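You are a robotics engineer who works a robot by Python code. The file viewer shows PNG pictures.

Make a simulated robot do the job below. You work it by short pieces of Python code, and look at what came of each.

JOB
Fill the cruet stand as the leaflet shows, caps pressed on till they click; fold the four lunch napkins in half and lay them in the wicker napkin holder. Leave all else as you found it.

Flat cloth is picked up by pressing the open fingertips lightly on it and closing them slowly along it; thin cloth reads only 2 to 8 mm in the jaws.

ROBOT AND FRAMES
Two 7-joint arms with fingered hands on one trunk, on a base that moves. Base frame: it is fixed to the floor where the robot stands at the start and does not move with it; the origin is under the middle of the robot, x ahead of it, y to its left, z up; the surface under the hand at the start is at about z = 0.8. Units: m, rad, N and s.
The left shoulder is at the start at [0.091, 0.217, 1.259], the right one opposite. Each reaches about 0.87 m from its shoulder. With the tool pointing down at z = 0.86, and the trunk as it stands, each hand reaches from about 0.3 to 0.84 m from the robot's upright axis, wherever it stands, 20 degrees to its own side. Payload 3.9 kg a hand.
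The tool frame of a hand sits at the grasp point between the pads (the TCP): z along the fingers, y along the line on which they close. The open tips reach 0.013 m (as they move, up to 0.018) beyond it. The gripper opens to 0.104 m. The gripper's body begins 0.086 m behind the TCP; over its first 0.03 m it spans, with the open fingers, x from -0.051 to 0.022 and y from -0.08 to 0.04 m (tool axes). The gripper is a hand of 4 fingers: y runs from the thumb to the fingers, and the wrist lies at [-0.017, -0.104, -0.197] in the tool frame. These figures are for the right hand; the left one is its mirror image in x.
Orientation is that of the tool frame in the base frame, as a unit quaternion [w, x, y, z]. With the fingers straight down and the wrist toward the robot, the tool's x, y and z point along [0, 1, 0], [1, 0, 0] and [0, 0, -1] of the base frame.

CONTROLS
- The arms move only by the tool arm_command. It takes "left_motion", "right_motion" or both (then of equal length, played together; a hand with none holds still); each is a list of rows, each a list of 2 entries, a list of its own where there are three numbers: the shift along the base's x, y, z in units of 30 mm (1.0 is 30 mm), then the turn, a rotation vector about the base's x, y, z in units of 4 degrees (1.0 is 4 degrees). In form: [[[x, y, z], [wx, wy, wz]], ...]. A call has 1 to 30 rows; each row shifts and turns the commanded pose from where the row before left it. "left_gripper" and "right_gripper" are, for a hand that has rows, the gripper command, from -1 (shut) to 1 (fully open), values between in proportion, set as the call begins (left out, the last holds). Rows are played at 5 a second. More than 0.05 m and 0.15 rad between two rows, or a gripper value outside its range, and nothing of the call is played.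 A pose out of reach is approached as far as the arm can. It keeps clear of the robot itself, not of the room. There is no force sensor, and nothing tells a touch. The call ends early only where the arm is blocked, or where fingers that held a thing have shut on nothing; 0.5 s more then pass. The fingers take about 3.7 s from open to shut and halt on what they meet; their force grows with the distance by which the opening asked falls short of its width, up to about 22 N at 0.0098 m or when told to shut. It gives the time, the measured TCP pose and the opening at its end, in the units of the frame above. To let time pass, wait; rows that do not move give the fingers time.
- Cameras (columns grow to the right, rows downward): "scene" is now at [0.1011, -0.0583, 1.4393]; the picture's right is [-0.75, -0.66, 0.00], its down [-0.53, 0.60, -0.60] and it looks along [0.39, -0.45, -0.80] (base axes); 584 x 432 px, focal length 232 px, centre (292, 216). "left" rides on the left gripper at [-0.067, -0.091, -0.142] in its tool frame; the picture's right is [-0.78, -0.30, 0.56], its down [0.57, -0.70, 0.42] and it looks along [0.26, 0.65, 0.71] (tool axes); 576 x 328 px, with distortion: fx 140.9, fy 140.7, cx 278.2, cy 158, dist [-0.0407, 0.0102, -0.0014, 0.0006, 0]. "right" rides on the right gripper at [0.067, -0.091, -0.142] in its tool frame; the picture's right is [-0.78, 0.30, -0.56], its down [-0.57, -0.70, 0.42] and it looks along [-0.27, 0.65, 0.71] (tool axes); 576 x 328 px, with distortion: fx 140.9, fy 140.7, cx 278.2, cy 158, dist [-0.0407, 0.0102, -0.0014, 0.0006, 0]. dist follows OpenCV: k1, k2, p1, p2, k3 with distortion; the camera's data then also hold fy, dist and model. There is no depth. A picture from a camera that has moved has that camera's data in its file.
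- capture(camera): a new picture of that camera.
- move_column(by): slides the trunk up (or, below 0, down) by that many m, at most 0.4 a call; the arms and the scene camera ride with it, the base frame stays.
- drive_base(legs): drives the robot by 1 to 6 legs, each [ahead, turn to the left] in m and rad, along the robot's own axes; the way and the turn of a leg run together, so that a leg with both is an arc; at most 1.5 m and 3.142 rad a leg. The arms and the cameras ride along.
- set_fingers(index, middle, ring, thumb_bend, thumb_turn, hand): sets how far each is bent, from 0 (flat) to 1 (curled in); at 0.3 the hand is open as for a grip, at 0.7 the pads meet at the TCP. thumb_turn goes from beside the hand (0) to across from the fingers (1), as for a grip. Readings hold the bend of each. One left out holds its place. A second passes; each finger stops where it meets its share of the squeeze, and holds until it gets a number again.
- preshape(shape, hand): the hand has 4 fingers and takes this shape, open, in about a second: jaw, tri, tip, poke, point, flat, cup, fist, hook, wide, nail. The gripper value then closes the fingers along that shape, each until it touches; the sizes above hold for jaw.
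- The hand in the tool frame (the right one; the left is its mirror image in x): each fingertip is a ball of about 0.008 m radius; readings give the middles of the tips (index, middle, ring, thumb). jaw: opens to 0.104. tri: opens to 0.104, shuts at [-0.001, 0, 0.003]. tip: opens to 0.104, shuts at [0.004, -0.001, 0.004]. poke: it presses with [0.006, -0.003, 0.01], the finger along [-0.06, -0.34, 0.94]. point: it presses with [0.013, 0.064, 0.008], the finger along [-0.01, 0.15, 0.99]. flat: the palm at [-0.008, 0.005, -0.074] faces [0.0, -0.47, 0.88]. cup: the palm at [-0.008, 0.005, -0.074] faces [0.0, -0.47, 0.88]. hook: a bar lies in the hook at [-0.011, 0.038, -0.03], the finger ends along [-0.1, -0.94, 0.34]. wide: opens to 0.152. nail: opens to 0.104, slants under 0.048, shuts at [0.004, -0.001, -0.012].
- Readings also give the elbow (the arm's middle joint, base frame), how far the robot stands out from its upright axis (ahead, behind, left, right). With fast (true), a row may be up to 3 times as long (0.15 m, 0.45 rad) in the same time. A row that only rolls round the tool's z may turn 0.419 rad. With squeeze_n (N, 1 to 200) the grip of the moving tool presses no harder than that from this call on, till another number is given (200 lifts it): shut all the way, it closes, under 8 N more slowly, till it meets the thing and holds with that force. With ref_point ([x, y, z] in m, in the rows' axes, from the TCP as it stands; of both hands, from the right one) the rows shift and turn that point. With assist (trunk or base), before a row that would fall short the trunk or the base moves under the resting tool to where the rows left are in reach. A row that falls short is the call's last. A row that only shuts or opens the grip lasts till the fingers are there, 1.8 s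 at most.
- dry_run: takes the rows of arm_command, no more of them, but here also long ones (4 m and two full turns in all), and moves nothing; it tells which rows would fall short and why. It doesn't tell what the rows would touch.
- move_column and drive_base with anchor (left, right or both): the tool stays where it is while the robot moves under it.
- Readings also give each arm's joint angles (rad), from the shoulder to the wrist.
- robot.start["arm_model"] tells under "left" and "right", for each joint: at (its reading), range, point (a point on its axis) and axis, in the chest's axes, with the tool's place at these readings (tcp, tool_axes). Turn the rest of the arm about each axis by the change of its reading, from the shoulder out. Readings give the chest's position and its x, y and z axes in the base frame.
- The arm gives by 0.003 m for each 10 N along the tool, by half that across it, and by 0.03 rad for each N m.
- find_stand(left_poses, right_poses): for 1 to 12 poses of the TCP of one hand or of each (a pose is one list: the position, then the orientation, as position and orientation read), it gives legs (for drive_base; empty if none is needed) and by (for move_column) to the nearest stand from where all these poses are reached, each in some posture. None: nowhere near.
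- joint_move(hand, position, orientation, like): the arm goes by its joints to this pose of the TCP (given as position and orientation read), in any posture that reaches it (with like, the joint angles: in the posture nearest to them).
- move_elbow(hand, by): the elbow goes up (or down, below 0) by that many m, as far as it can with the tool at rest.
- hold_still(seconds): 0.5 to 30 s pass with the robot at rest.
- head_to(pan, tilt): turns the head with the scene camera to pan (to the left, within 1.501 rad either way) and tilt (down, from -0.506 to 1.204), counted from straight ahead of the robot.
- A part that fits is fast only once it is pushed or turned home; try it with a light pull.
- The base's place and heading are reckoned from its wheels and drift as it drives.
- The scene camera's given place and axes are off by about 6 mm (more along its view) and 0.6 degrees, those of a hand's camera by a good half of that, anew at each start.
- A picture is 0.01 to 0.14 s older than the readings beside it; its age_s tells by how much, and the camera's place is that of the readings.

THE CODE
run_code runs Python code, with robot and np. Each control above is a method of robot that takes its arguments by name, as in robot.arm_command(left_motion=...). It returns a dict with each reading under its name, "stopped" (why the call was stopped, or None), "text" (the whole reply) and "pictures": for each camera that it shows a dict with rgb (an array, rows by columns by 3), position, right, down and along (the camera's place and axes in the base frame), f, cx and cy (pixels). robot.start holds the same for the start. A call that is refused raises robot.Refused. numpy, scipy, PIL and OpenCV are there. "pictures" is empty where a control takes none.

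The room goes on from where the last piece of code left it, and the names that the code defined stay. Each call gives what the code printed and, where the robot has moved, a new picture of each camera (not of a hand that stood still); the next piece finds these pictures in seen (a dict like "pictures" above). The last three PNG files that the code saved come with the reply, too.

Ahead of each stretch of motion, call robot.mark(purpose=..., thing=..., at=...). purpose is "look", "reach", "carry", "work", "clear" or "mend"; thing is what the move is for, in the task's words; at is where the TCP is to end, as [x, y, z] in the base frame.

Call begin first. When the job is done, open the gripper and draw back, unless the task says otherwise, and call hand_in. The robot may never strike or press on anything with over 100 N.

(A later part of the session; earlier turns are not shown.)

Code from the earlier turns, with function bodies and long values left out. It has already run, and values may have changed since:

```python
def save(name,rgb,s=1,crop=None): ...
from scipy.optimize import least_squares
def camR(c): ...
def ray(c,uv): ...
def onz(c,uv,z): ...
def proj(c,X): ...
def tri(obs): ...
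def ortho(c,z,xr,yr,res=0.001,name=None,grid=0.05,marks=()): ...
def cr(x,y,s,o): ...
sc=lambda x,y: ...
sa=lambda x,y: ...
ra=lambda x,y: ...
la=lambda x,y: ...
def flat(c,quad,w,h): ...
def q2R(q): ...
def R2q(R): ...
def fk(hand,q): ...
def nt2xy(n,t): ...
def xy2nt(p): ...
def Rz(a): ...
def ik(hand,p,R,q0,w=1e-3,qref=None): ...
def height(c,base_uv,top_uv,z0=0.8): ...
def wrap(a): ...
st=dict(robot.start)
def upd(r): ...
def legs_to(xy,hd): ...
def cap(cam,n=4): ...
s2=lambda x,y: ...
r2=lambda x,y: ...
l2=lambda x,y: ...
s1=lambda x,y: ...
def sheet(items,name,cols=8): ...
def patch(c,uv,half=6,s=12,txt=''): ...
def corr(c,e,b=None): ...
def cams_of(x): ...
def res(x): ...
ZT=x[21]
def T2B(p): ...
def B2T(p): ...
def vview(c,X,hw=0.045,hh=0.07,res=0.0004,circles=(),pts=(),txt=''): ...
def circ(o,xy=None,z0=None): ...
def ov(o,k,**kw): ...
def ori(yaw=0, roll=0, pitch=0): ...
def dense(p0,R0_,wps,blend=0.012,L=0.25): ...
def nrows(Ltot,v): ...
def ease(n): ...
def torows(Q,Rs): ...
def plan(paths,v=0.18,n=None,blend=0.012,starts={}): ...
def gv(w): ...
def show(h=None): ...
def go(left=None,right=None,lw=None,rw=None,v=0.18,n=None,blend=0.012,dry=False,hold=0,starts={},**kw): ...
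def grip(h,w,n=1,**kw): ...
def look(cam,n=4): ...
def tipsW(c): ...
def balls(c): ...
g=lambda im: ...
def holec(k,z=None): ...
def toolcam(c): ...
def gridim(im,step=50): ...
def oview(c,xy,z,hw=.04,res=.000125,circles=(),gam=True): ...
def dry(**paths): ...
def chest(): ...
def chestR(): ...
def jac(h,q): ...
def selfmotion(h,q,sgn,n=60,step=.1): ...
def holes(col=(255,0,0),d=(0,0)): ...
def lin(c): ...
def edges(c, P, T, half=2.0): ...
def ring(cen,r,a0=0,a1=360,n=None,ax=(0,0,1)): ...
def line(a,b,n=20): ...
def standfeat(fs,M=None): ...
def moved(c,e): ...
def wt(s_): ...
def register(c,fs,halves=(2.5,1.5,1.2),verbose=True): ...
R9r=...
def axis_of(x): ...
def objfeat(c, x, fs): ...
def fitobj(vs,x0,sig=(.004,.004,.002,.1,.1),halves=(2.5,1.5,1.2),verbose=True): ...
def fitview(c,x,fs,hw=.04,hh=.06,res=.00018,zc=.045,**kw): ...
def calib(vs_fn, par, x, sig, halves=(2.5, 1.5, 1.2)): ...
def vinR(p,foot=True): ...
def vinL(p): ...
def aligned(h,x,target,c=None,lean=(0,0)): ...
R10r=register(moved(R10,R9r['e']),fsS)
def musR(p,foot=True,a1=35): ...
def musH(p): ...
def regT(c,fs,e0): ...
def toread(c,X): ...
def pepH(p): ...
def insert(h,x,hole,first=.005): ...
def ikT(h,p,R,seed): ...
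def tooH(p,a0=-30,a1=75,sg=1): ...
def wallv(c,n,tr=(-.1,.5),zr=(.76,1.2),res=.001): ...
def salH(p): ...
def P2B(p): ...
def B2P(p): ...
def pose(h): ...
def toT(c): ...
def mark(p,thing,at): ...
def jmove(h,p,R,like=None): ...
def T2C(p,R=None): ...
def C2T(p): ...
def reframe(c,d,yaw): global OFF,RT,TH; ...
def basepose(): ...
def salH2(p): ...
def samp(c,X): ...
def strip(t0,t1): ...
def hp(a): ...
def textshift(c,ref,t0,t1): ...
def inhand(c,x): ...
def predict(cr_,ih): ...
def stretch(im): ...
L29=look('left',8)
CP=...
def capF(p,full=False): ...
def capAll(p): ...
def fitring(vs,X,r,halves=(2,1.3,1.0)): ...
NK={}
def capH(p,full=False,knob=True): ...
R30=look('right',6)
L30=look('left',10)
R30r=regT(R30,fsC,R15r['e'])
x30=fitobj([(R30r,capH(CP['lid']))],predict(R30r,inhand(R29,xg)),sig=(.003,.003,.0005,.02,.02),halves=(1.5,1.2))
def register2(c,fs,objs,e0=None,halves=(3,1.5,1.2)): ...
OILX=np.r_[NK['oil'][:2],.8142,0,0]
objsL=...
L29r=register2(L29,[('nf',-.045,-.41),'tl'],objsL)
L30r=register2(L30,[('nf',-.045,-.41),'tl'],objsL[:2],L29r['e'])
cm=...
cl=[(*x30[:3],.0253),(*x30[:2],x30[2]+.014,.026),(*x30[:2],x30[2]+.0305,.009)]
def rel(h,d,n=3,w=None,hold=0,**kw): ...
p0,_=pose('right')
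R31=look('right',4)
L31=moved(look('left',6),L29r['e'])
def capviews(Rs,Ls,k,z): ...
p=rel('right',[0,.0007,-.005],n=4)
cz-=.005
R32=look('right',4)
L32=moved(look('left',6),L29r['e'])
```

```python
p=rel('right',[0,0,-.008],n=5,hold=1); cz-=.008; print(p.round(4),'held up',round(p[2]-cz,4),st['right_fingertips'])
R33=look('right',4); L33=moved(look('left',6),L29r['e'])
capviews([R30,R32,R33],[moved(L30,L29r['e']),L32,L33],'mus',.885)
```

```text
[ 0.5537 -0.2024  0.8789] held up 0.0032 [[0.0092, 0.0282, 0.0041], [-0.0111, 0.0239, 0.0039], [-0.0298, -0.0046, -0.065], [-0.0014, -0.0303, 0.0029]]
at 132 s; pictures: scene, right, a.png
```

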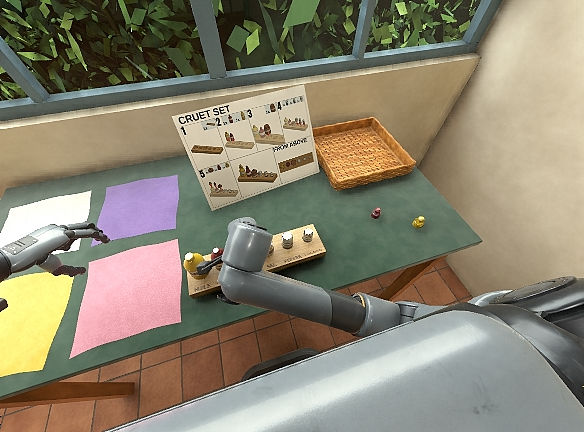

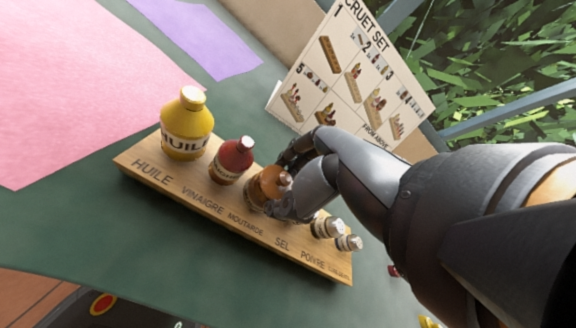

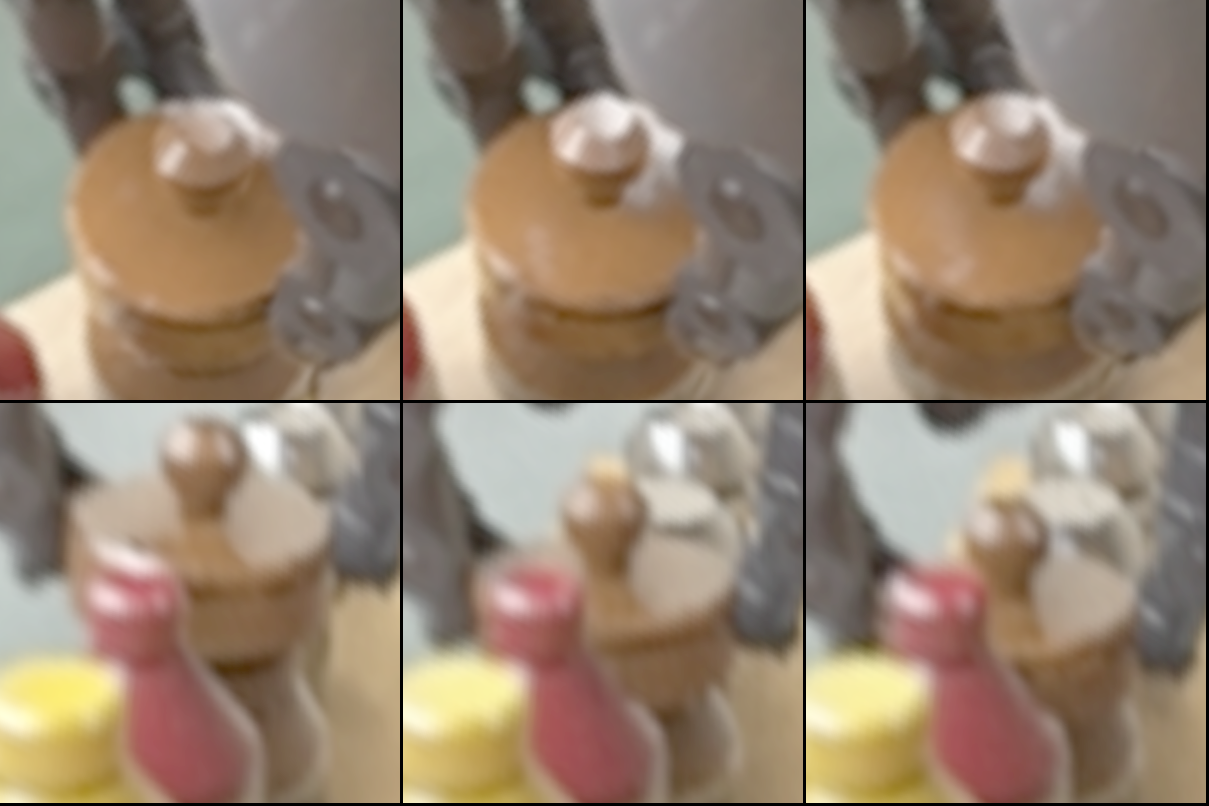

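```python
p=rel('right',[0,0,-.004],n=3,hold=1); cz-=.004; print(p.round(4),'held up',round(p[2]-cz,4),st['right_fingertips'])
R34=look('right',4); L34=moved(look('left',6),L29r['e'])
up=(p[2]-cz)+.008
p=rel('right',[0,0,up],n=5); cz+=up; print(p.round(4),'held up',round(p[2]-cz,4),st['right_fingertips'])
R35=look('right',4); L35=moved(look('left',6),L29r['e'])
capviews([R33,R34,R35],[L33,L34,L35],'mus',.87)
sheet([g(vview(moved(c,R30r['e']),[*NK['mus'][:2],.855],hw=.045,hh=.05,res=.0002,circles=holec('mus'))) for c in(R33,R34,R35)],'b.png',3)
```

```text
[ 0.5541 -0.2021  0.8776] held up 0.0059 [[0.0092, 0.0282, 0.0041], [-0.0111, 0.0239, 0.0039], [-0.0298, -0.0046, -0.065], [-0.0014, -0.0303, 0.0029]]
[ 0.5543 -0.2026  0.8853] held up -0.0003 [[0.0085, 0.0288, 0.0042], [-0.0104, 0.0254, 0.0036], [-0.0298, -0.0046, -0.065], [0.0, -0.0295, 0.0029]]
at 135 s; pictures: scene, right, a.png, b.png
```

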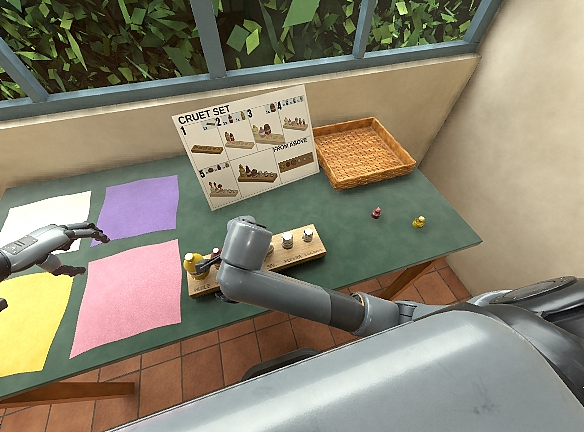

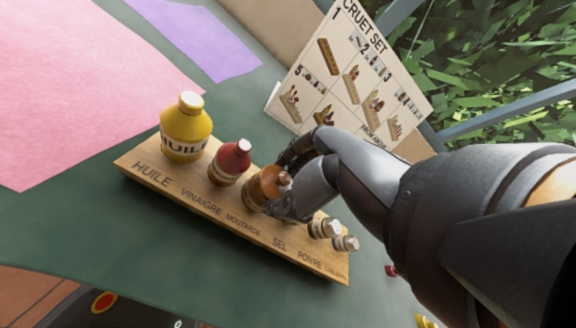

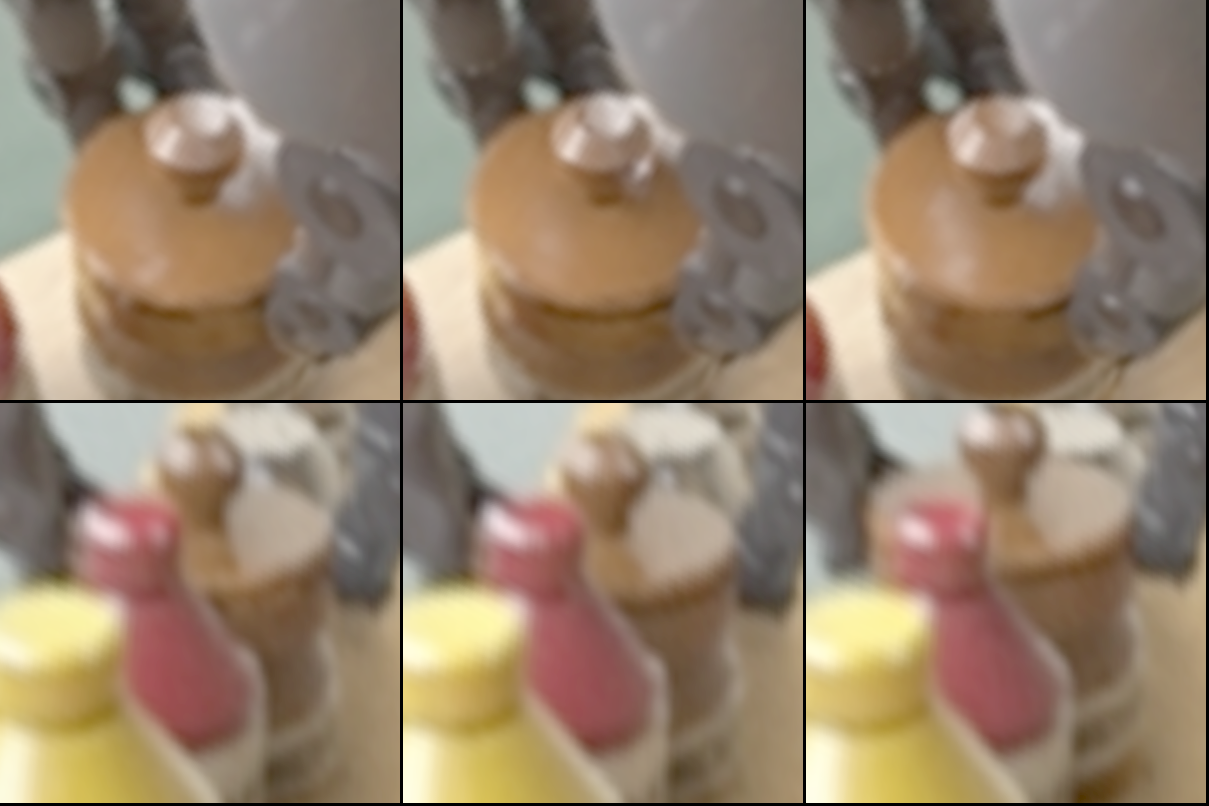

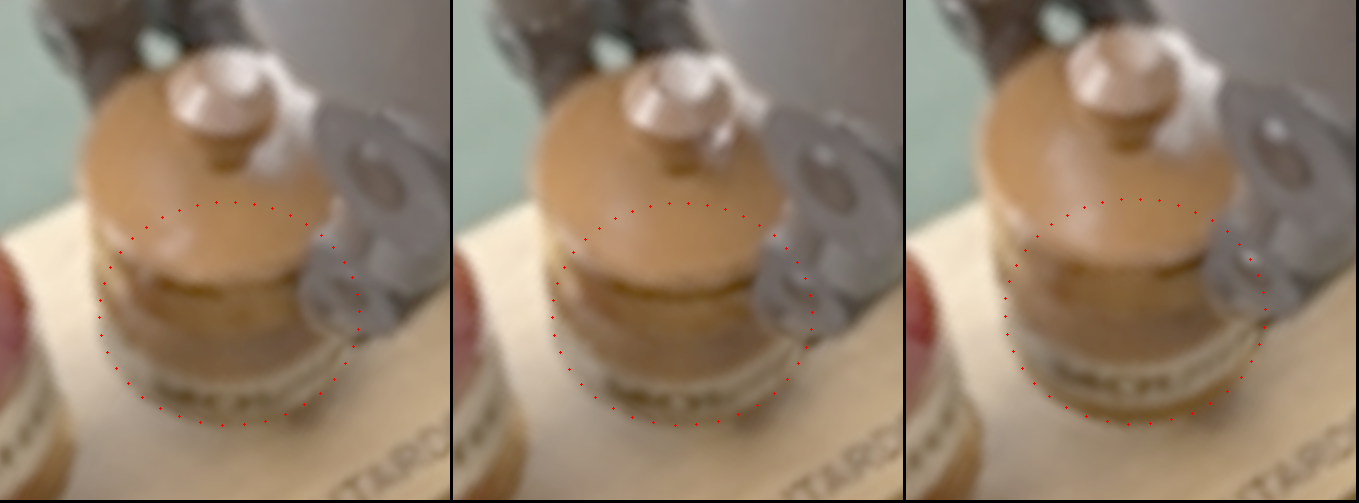

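```python
p=rel('right',[0,0,-.0075],n=4); cz-=.0075; print(p.round(4),'held up',round(p[2]-cz,4))
mark('clear','mustard lid',[*p[:2],.95])
grip('right',0.07)
o=np.array([.585,-.6435])
mark('reach','vinegar cap',[*o,.815])
go(right=[([p[0],p[1]-.003,.955],ori()),[o[0]-.007,o[1]+.04,.94],[o[0]-.007,o[1],.90],[o[0]-.007,o[1],.86]],v=0.24,blend=.014)
R36=look('right',6); L36=moved(look('left',8),L29r['e']); S12=look('scene')
CP['vcap']=dict(r=.012,rp=.013,hp=.012,hf=.015,hk=.0305,rk=.009)
sheet([fitview(R36,np.r_[o,ZT,0,0],capAll(CP['vcap']),zc=.015,hw=.04,hh=.04,res=.00016),g(vview(L36,[*NK['mus'][:2],.875],hw=.04,hh=.04,res=.00016)),g(vview(S12,[*NK['mus'][:2],.865],hw=.05,hh=.05,res=.0002))],'a.png',3)
```

```text
[ 0.5539 -0.2022  0.8786] held up 0.0005
right t 137.2 w 0.0704 [[0.0111, 0.0431, 0.0036], [-0.0112, 0.0422, 0.0043], [-0.0303, -0.0071, -0.0547], [0.0, -0.0445, 0.0026]]
right t 140.6 pos [ 0.5784 -0.6443  0.8597] rot [-0.4  0.2  0. ] w 0.0704 q [-0.24, 0.62, 0.15, 2.0, 0.63, -1.13, 0.03]
at 141 s; pictures: scene, right, a.png
```

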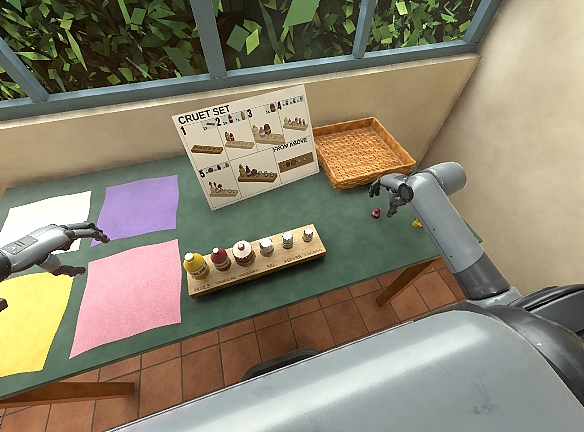

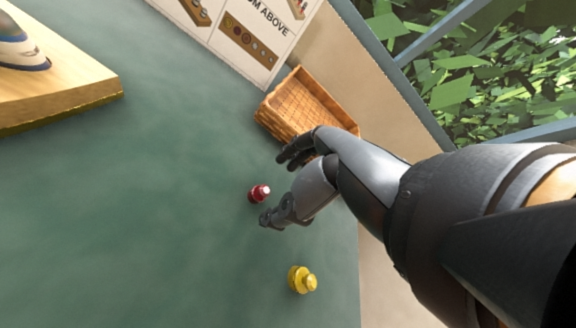

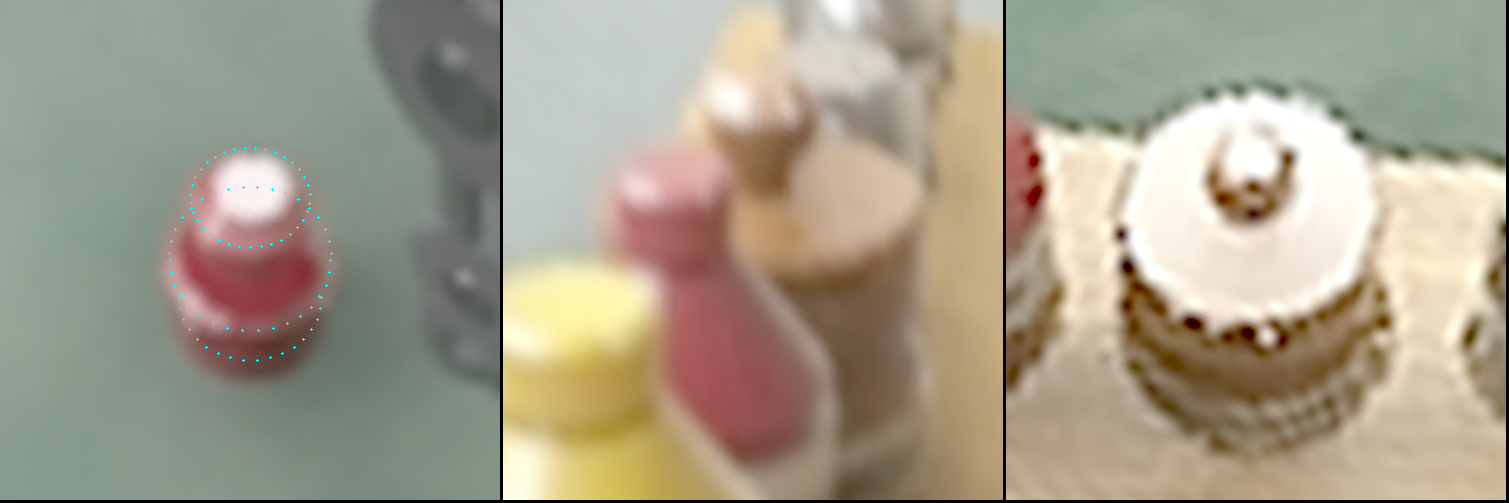

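```python
o=np.array([.583,-.6422]); tg=o+[-.007,-.0003]
go(right=[([*tg,.84],ori()),[*tg,.8135]],rw=0.045,v=0.07)
R37=look('right',6)
grip('right',0,squeeze_n=22); R38=look('right',6); show('right')
CP['vcap']=dict(r=.0125,rp=.0125,hp=.012,hf=.018,hk=.033,rk=.009)
def capAll(p): return [('ring',0,p['r'],-90,90),('ring',p['hf'],p['rp'],70,290),('ring',p['hk'],p['rk'],0,350)]
sheet([fitview(c,np.r_[o,ZT,0,0],capAll(CP['vcap']),zc=.015,hw=.035,hh=.035,res=.00012) for c in(R37,R38)],'a.png',2)
```

```text
right t 142.1 pos [ 0.5757 -0.642   0.8131] rot [0.2 0.  0. ] w 0.0444 q [-0.25, 0.57, 0.1, 1.91, 0.6, -1.02, -0.01]
right t 144.2 w 0.016 [[0.0084, 0.017, 0.0038], [-0.0112, 0.0096, 0.0023], [-0.0305, -0.0074, -0.0592], [0.0, -0.018, 0.0032]]
right t 144.2 pos [ 0.5758 -0.6423  0.8131] rot [0.2 0.  0. ] w 0.016 q [-0.25, 0.57, 0.1, 1.91, 0.6, -1.02, -0.01]
at 144 s; pictures: scene, right, a.png
```

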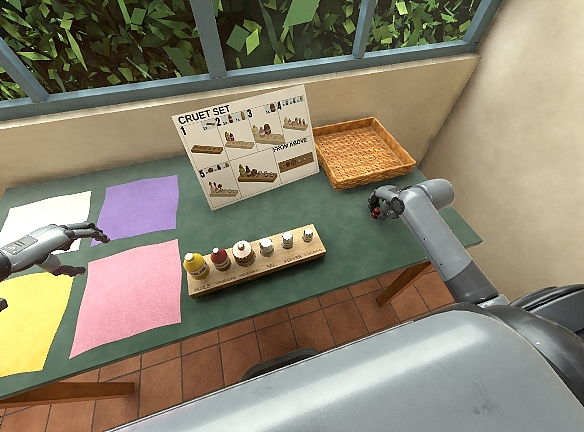

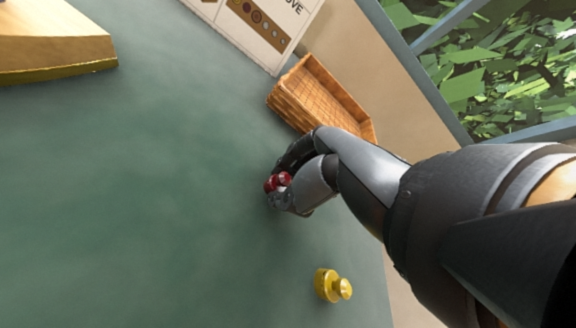

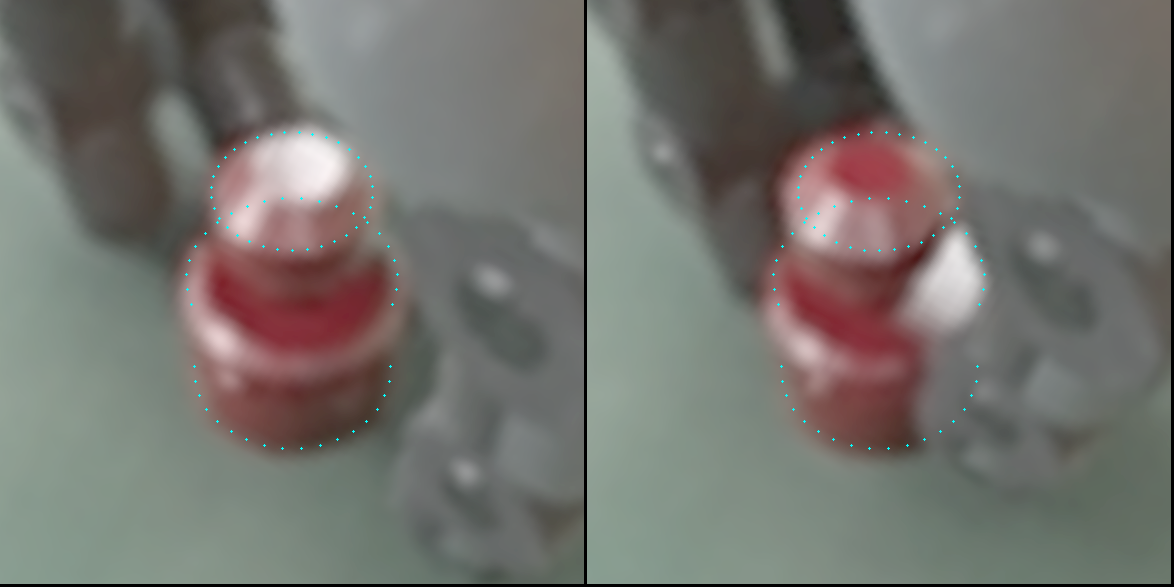

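```python
p,_=pose('right'); pg=p.copy(); tg=NK['vin'][:2]+(p[:2]-o)+[0,-.005]
zt=p[2]+(NK['vin'][2]+.006-ZT)
mark('carry','vinegar cap',[*tg,zt-.018])
go(right=[([*p[:2],.90],ori()),[.565,-.48,.955],[tg[0],tg[1]-.01,.957],[*tg,zt]],v=0.22,blend=0.01)
print(st['right_fingertips'])
R39=look('right',6); L37=look('left',10)
objsR=[(np.r_[NK['oil'][:3],0,0],[('ring',0,.0094,100,260)])]
fsC=[('nf',-.045,-.41),('tl',.508,.597),('nb',-.098,-.108),'tr']
R39r=register2(R39,fsC,objsR,R10r['e']+R9r['e']); print([textshift(R39r,R10r,a_,b_) for a_,b_ in((-.05,-.16),(-.1,-.225),(-.235,-.285))])
L37r=register2(L37,[('nf',-.045,-.41),'tl'],objsL[:2],L29r['e'])
xv0=predict(R39r,inhand(R38,np.r_[o,ZT,0,0])); print(xv0.round(4),NK['vin'])
nk=[(*NK['vin'][:3],.008,(255,0,0)),(*NK['vin'][:2],NK['vin'][2]-.011,.008,(255,0,0))]
sheet([fitview(c,xv0,capAll(CP['vcap']),zc=.008,hw=.035,hh=.042,res=.00012,circles=nk) for c in(R39r,L37r)],'a.png',2)
```

```text
right t 148.2 pos [ 0.5537 -0.1386  0.9322] rot [ 0.1 -0.1 -0.1] w 0.0144 q [0.44, 0.19, -1.1, 2.02, -0.13, -1.77, 1.17]
[[0.0084, 0.017, 0.0038], [-0.0112, 0.0096, 0.0023], [-0.0298, -0.0051, -0.0656], [0.0004, -0.0171, 0.0018]]
reg [-0.0022  0.0055 -0.0012 -0.0058 -0.0042  0.0022] 70 0.07
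[(array([ 0.    , -0.0001]), np.float64(0.97)), (array([0.    , 0.0002]), np.float64(0.92)), (array([0.0003, 0.0005]), np.float64(0.88))]
reg [-0.0002  0.0046 -0.0008  0.0013  0.0135 -0.0028] 53 0.17
[ 0.5596 -0.1337  0.9195 -0.0059  0.0069] [ 0.56012721 -0.13403363  0.9139253   0.00686624]
at 148 s; pictures: scene, right, a.png
```

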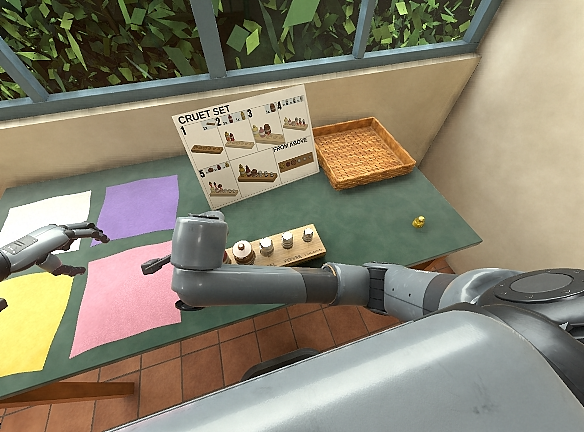

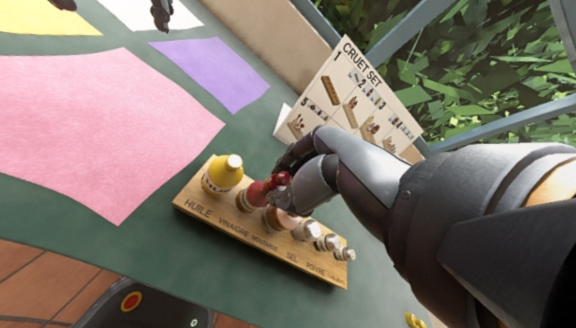

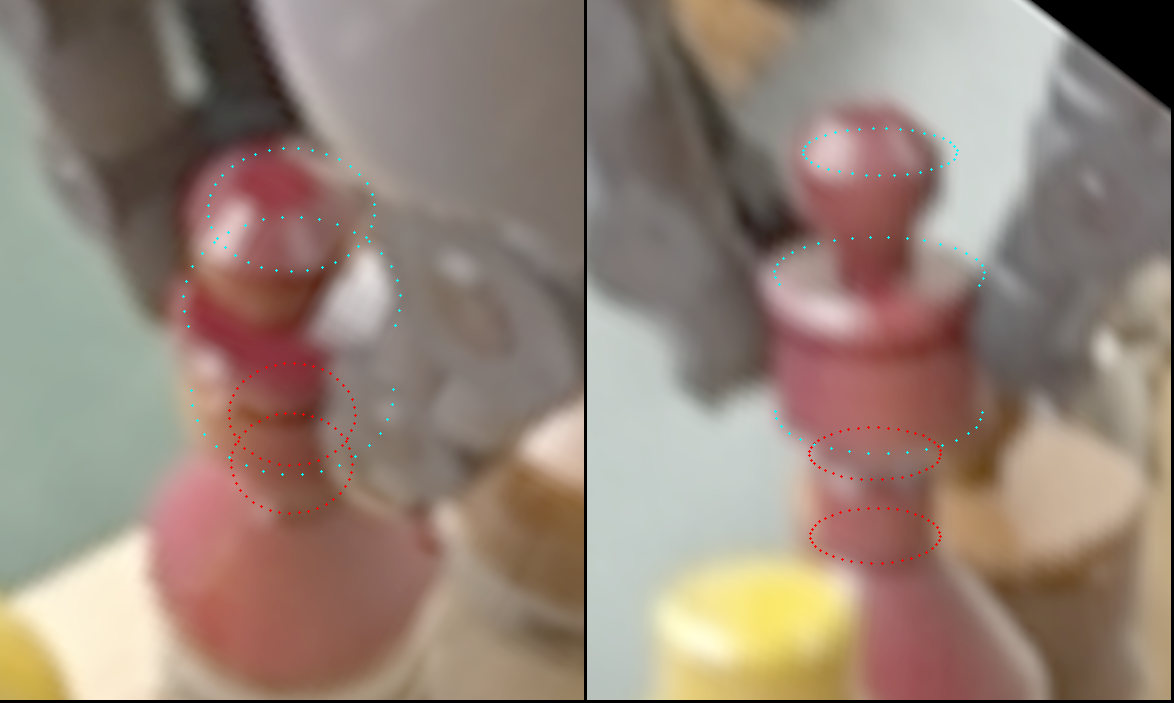

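```python
xx=np.r_[NK['vin'][0]-.0005,NK['vin'][1]-.0002,.920,np.radians(2.3),np.radians(4.3)]
go(right=[aligned('right',xx,[*NK['vin'][:2],.9165],R39r)],n=4)
R40=look('right',6); L38=look('left',10)
R40r=register2(R40,fsC,objsR,R39r['e']); L38r=moved(L38,L37r['e'])
xv1=np.r_[NK['vin'][:2],.9165,0,0]
sheet([fitview(c,xv1,capAll(CP['vcap']),zc=.006,hw=.035,hh=.042,res=.00012,circles=nk[1:]+[(*NK['vin'][:2],.886,.0205,(255,0,0))]) for c in(R40r,L38r)],'a.png',2)
```

```text
right t 149.4 pos [ 0.5533 -0.1392  0.9281] rot [ 4.3 -2.2 -0.1] w 0.014 q [0.39, 0.24, -1.1, 2.06, -0.17, -1.68, 1.2]
reg [-0.0028  0.0055 -0.001  -0.0047 -0.007   0.0033] 73 0.1
at 149 s; pictures: scene, right, a.png
```

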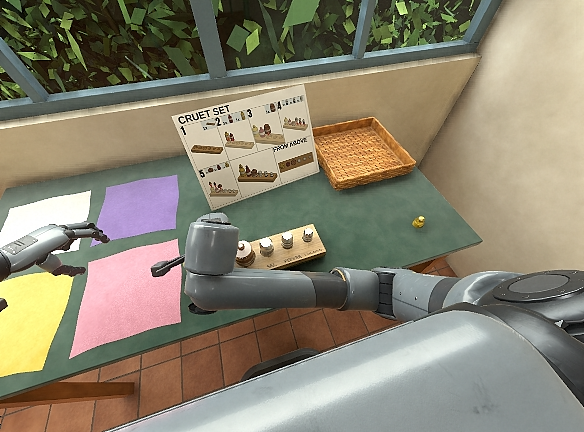

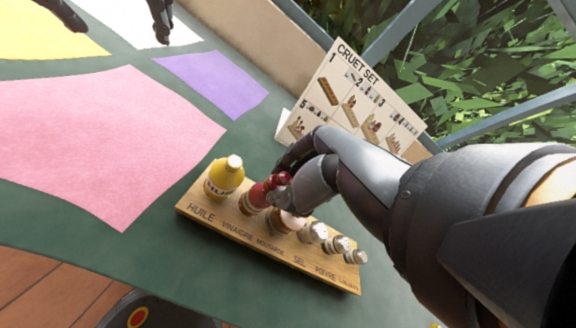

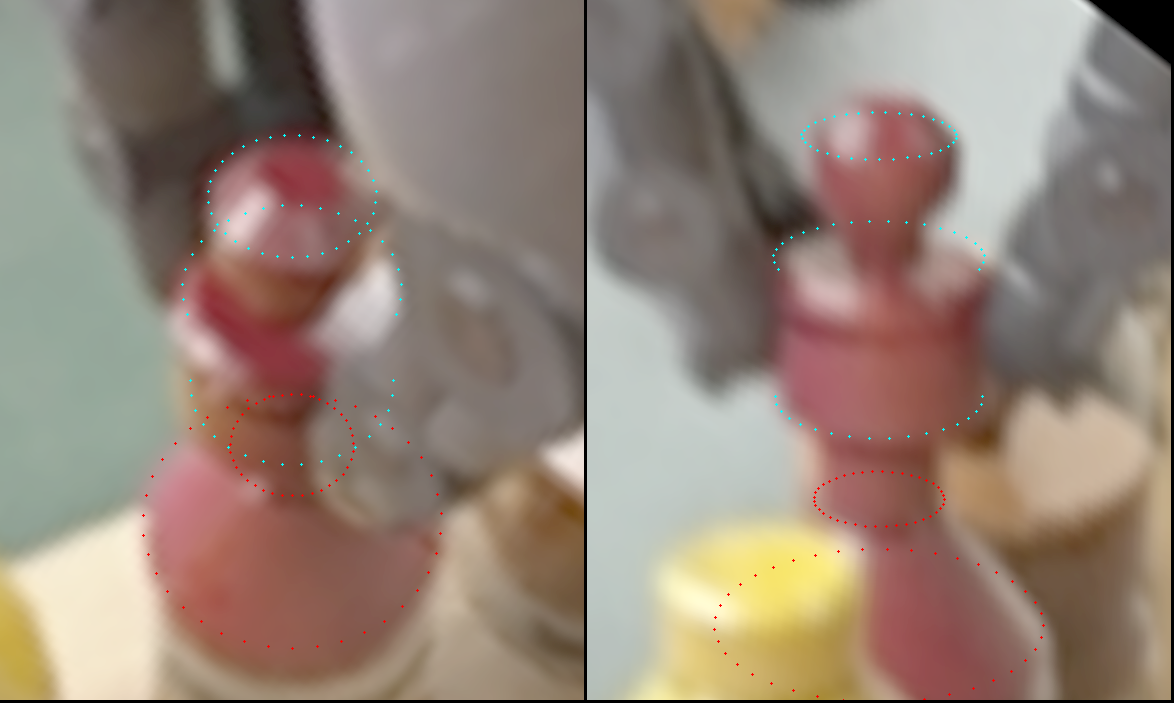

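```python
p0,R=pose('right')
mark('work','vinegar cap',[*p0[:2],p0[2]-.016])
go(right=[(p0+[.0004,-.001,-.001],R),p0+[.0004,-.001,-.009]],v=.03,blend=0)
cz=p0[2]-.009; print('held up',round(pose('right')[0][2]-cz,4),st['right_fingertips'])
R41=look('right',4); L39=moved(look('left',6),L37r['e'])
def capviews(Rs,Ls,k,z):
    sheet([g(vview(toolcam(c),[0.008,0,-.003],hw=.032,hh=.04,res=.00018)) for c in Rs]+[g(vview(c,[*NK[k][:2],z],hw=.032,hh=.04,res=.00018)) for c in Ls],'a.png',len(Rs))
capviews([R40,R41],[L38r,L39],'vin',.915)
```

```text
right t 150.2 pos [ 0.5534 -0.1404  0.919 ] rot [ 4.2 -2.2 -0.1] w 0.014 q [0.38, 0.25, -1.11, 2.05, -0.18, -1.66, 1.21]
held up -0.0001 [[0.0084, 0.017, 0.0038], [-0.0112, 0.0096, 0.0023], [-0.0298, -0.0051, -0.0656], [0.0004, -0.0171, 0.0018]]
at 150 s; pictures: scene, right, a.png
```

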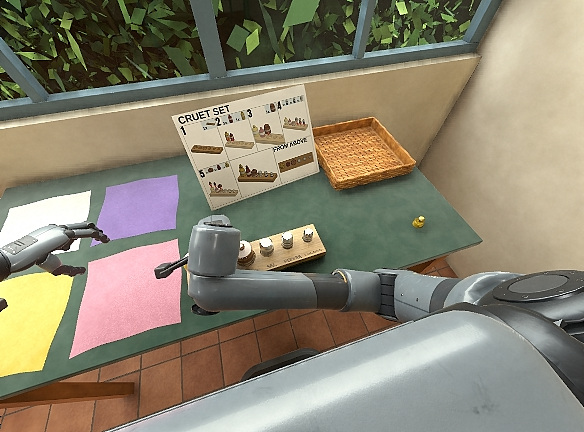

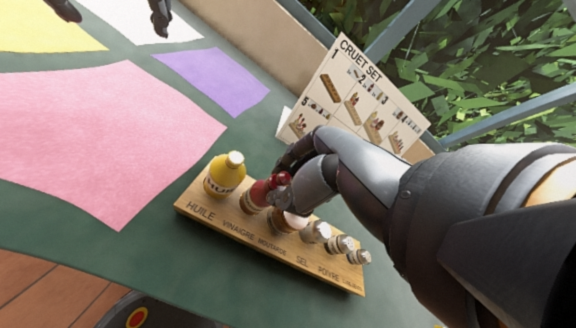

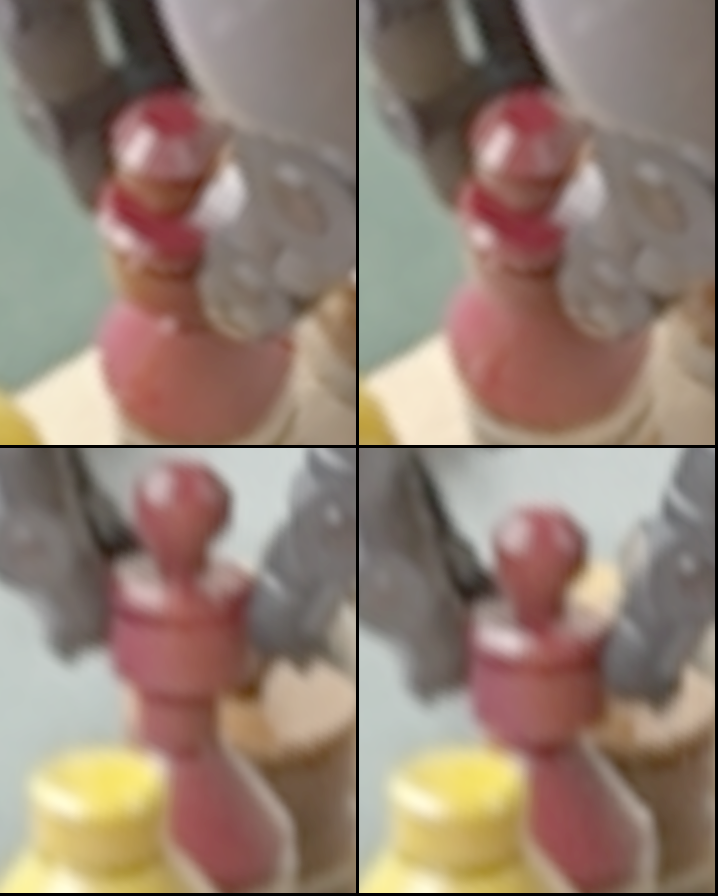

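```python
p=rel('right',[0,0,-.009],n=5,hold=1); cz-=.009; print(p.round(4),'held up',round(p[2]-cz,4),st['right_fingertips'])
R42=look('right',4); L40=moved(look('left',6),L37r['e'])
capviews([R41,R42],[L39,L40],'vin',.91)
```

```text
[ 0.5538 -0.1403  0.9138] held up 0.0037 [[0.0084, 0.017, 0.0038], [-0.0112, 0.0096, 0.0023], [-0.0298, -0.0051, -0.0656], [0.0004, -0.0171, 0.0018]]
at 151 s; pictures: scene, right, a.png
```

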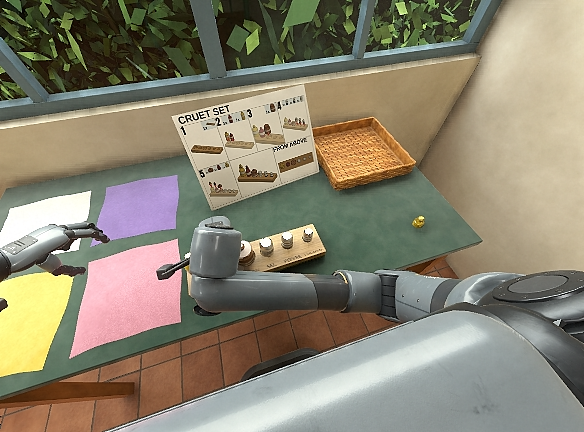

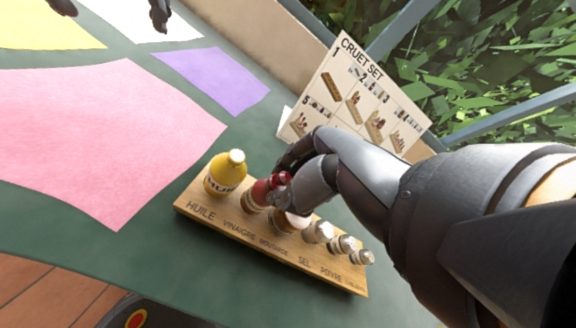

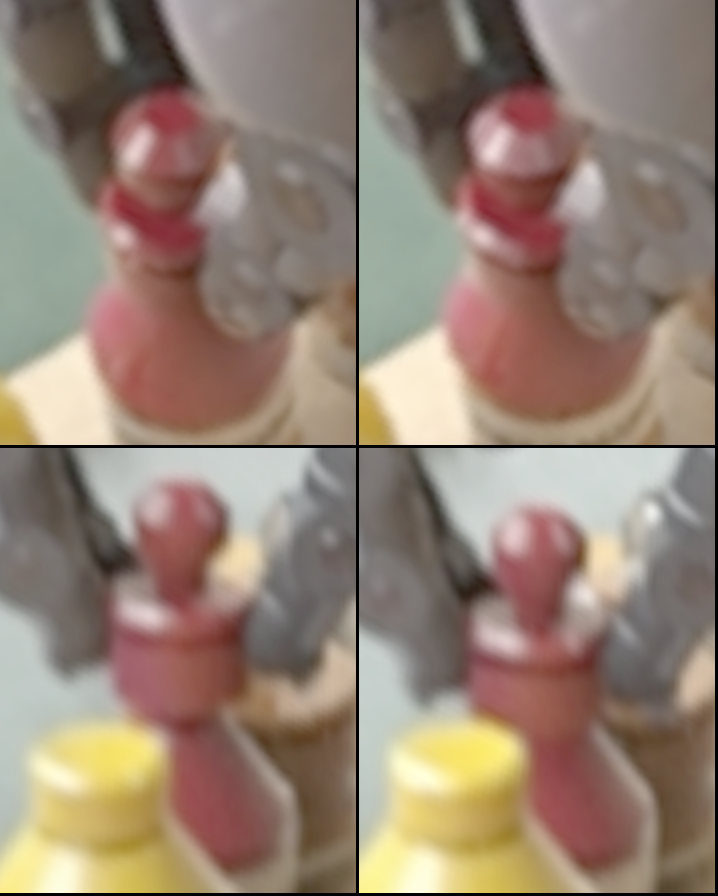

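```python
p=rel('right',[0,0,-.003],n=3,hold=1); cz-=.003; print(p.round(4),'held up',round(p[2]-cz,4),st['right_fingertips'])
R43=look('right',4); L41=moved(look('left',6),L37r['e'])
up=(p[2]-cz)+.008
p=rel('right',[0,0,up],n=5); cz+=up; print(p.round(4),'held up',round(p[2]-cz,4),st['right_fingertips'])
R44=look('right',4); L42=moved(look('left',6),L37r['e'])
capviews([R42,R43,R44],[L40,L41,L42],'vin',.905)
sheet([g(vview(moved(c,R40r['e']),[*NK['vin'][:2],.875],hw=.04,hh=.055,res=.0002,circles=holec('vin'))) for c in(R42,R43,R44)],'b.png',3)
```

```text
[ 0.554  -0.1405  0.9131] held up 0.006 [[0.0084, 0.017, 0.0038], [-0.0112, 0.0096, 0.0023], [-0.0298, -0.0051, -0.0656], [0.0004, -0.0171, 0.0018]]
[ 0.5539 -0.1404  0.9205] held up -0.0006 [[0.0084, 0.017, 0.0038], [-0.0112, 0.0096, 0.0023], [-0.0298, -0.0051, -0.0656], [0.0004, -0.0171, 0.0018]]
at 154 s; pictures: scene, right, a.png, b.png
```

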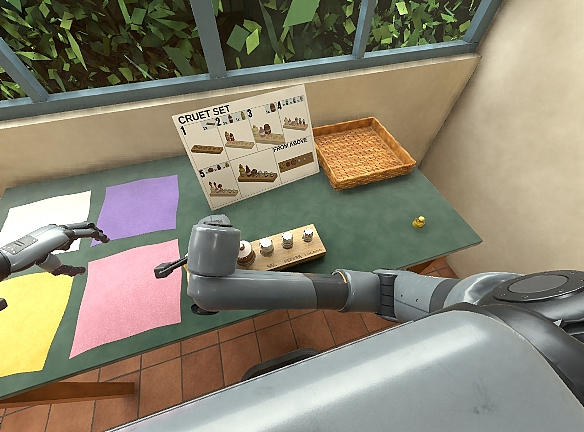

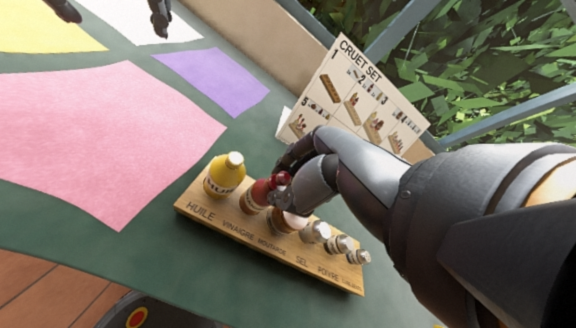

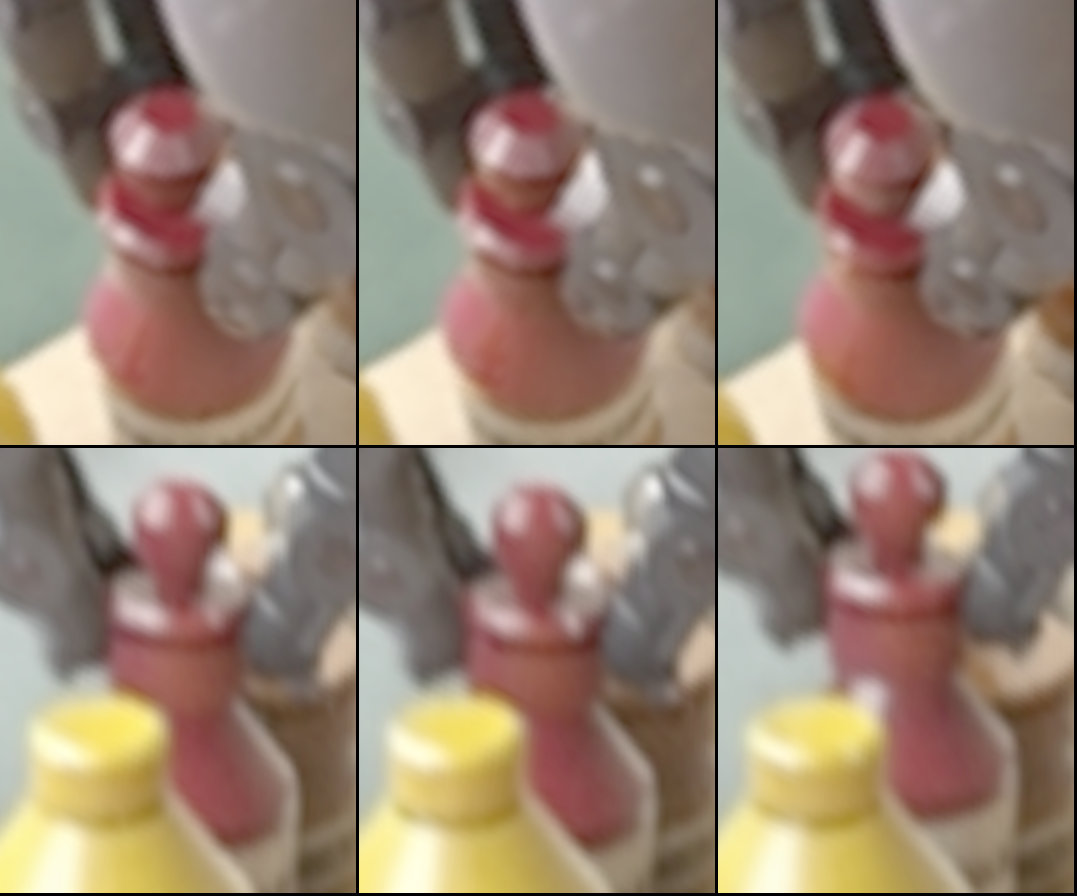

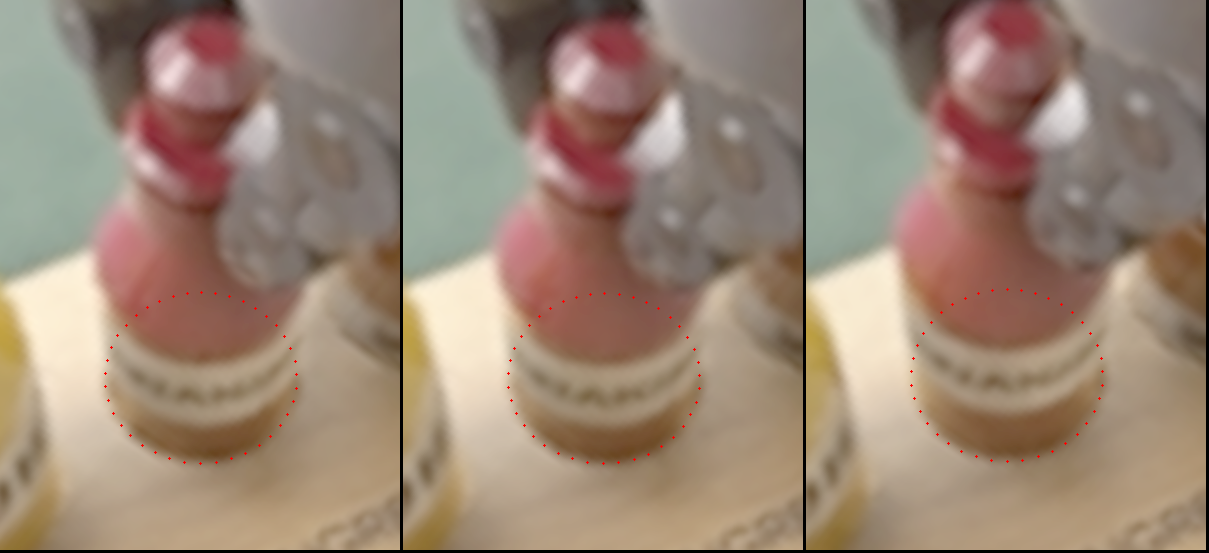

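```python
p=rel('right',[0,0,-.007],n=4); cz-=.007; print(p.round(4),'held up',round(p[2]-cz,4))
mark('clear','vinegar cap',[*p[:2],.975])
grip('right',0.056)
o=np.array([.5075,-.756])
mark('reach','oil cap',[*o,.814])
go(right=[([p[0],p[1]-.003,.975],ori()),[.52,-.60,.95],[o[0]-.007,o[1],.90],[o[0]-.007,o[1],.86]],v=0.26,blend=.014)
R45=look('right',6); L43=moved(look('left',8),L37r['e'])
CP['ocap']=dict(r=.015,rp=.015,hp=.012,hf=.018,hk=.033,rk=.009)
sheet([fitview(R45,np.r_[o,ZT,0,0],capAll(CP['ocap']),zc=.015,hw=.04,hh=.04,res=.00016),g(vview(L43,[*NK['vin'][:2],.905],hw=.04,hh=.04,res=.00016))],'a.png',2)
```

```text
[ 0.554  -0.1407  0.914 ] held up -0.0001
right t 156.5 w 0.0564 [[0.0101, 0.0362, 0.0039], [-0.0112, 0.0356, 0.004], [-0.0298, -0.0064, -0.0536], [-0.0006, -0.0367, 0.0036]]
right t 160.5 pos [ 0.501  -0.7565  0.8591] rot [ 0.2 -0.1  0. ] w 0.0568 q [-0.22, 0.41, 0.6, 1.89, 0.79, -1.34, -0.48]
at 161 s; pictures: scene, right, a.png
```

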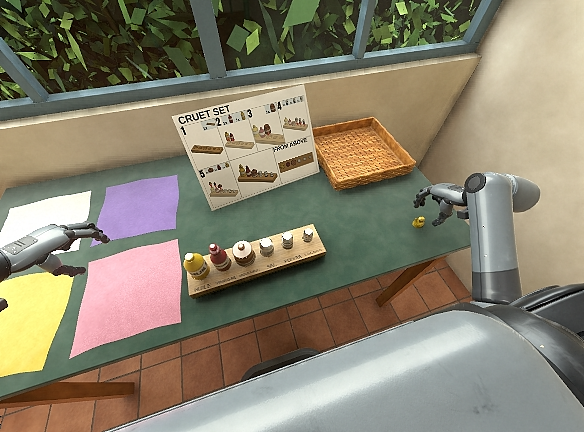

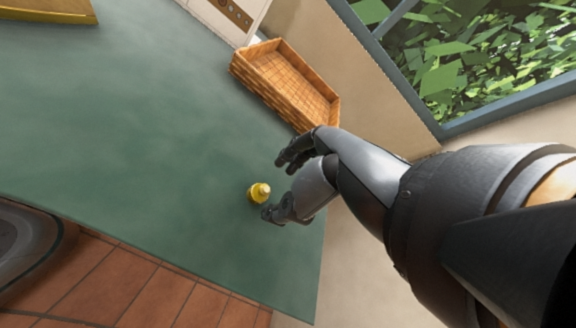

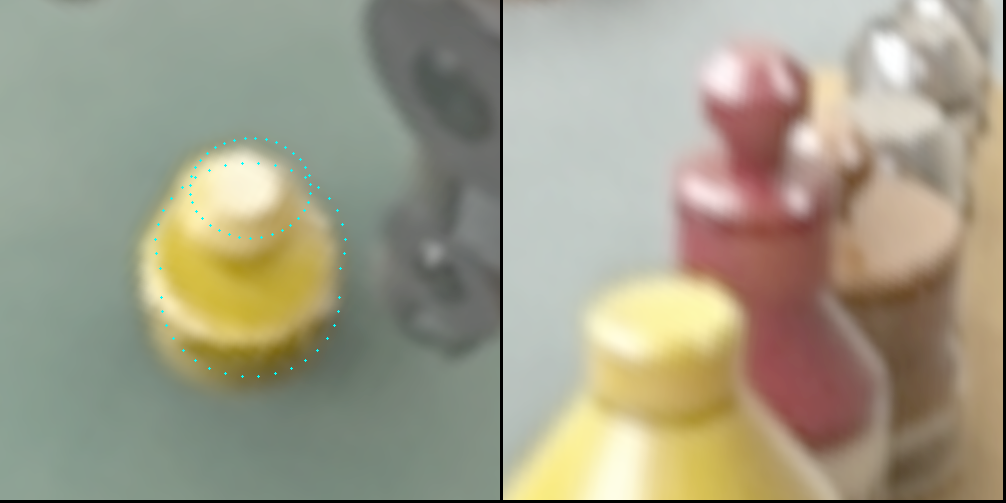

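```python
o=np.array([.5068,-.7534]); tg=o+[-.007,.001]
go(right=[([*tg,.84],ori()),[*tg,.8135]],rw=0.05,v=0.08)
R46=look('right',6)
grip('right',0,squeeze_n=22); R47=look('right',6); show('right')
sheet([fitview(c,np.r_[o,ZT,0,0],capAll(CP['ocap']),zc=.015,hw=.035,hh=.035,res=.00012) for c in(R46,R47)],'a.png',2)
```

```text
right t 161.7 pos [ 0.4992 -0.7522  0.8142] rot [ 0.2 -0.1  0. ] w 0.0492 q [-0.23, 0.37, 0.56, 1.81, 0.77, -1.24, -0.54]
right t 163.6 w 0.02 [[0.008, 0.018, 0.004], [-0.0113, 0.0159, 0.0033], [-0.0301, -0.0075, -0.0589], [0.0008, -0.0195, 0.0029]]
right t 163.6 pos [ 0.4991 -0.7522  0.8145] rot [ 0.2 -0.1  0. ] w 0.02 q [-0.23, 0.37, 0.56, 1.81, 0.77, -1.24, -0.54]
at 164 s; pictures: scene, right, a.png
```

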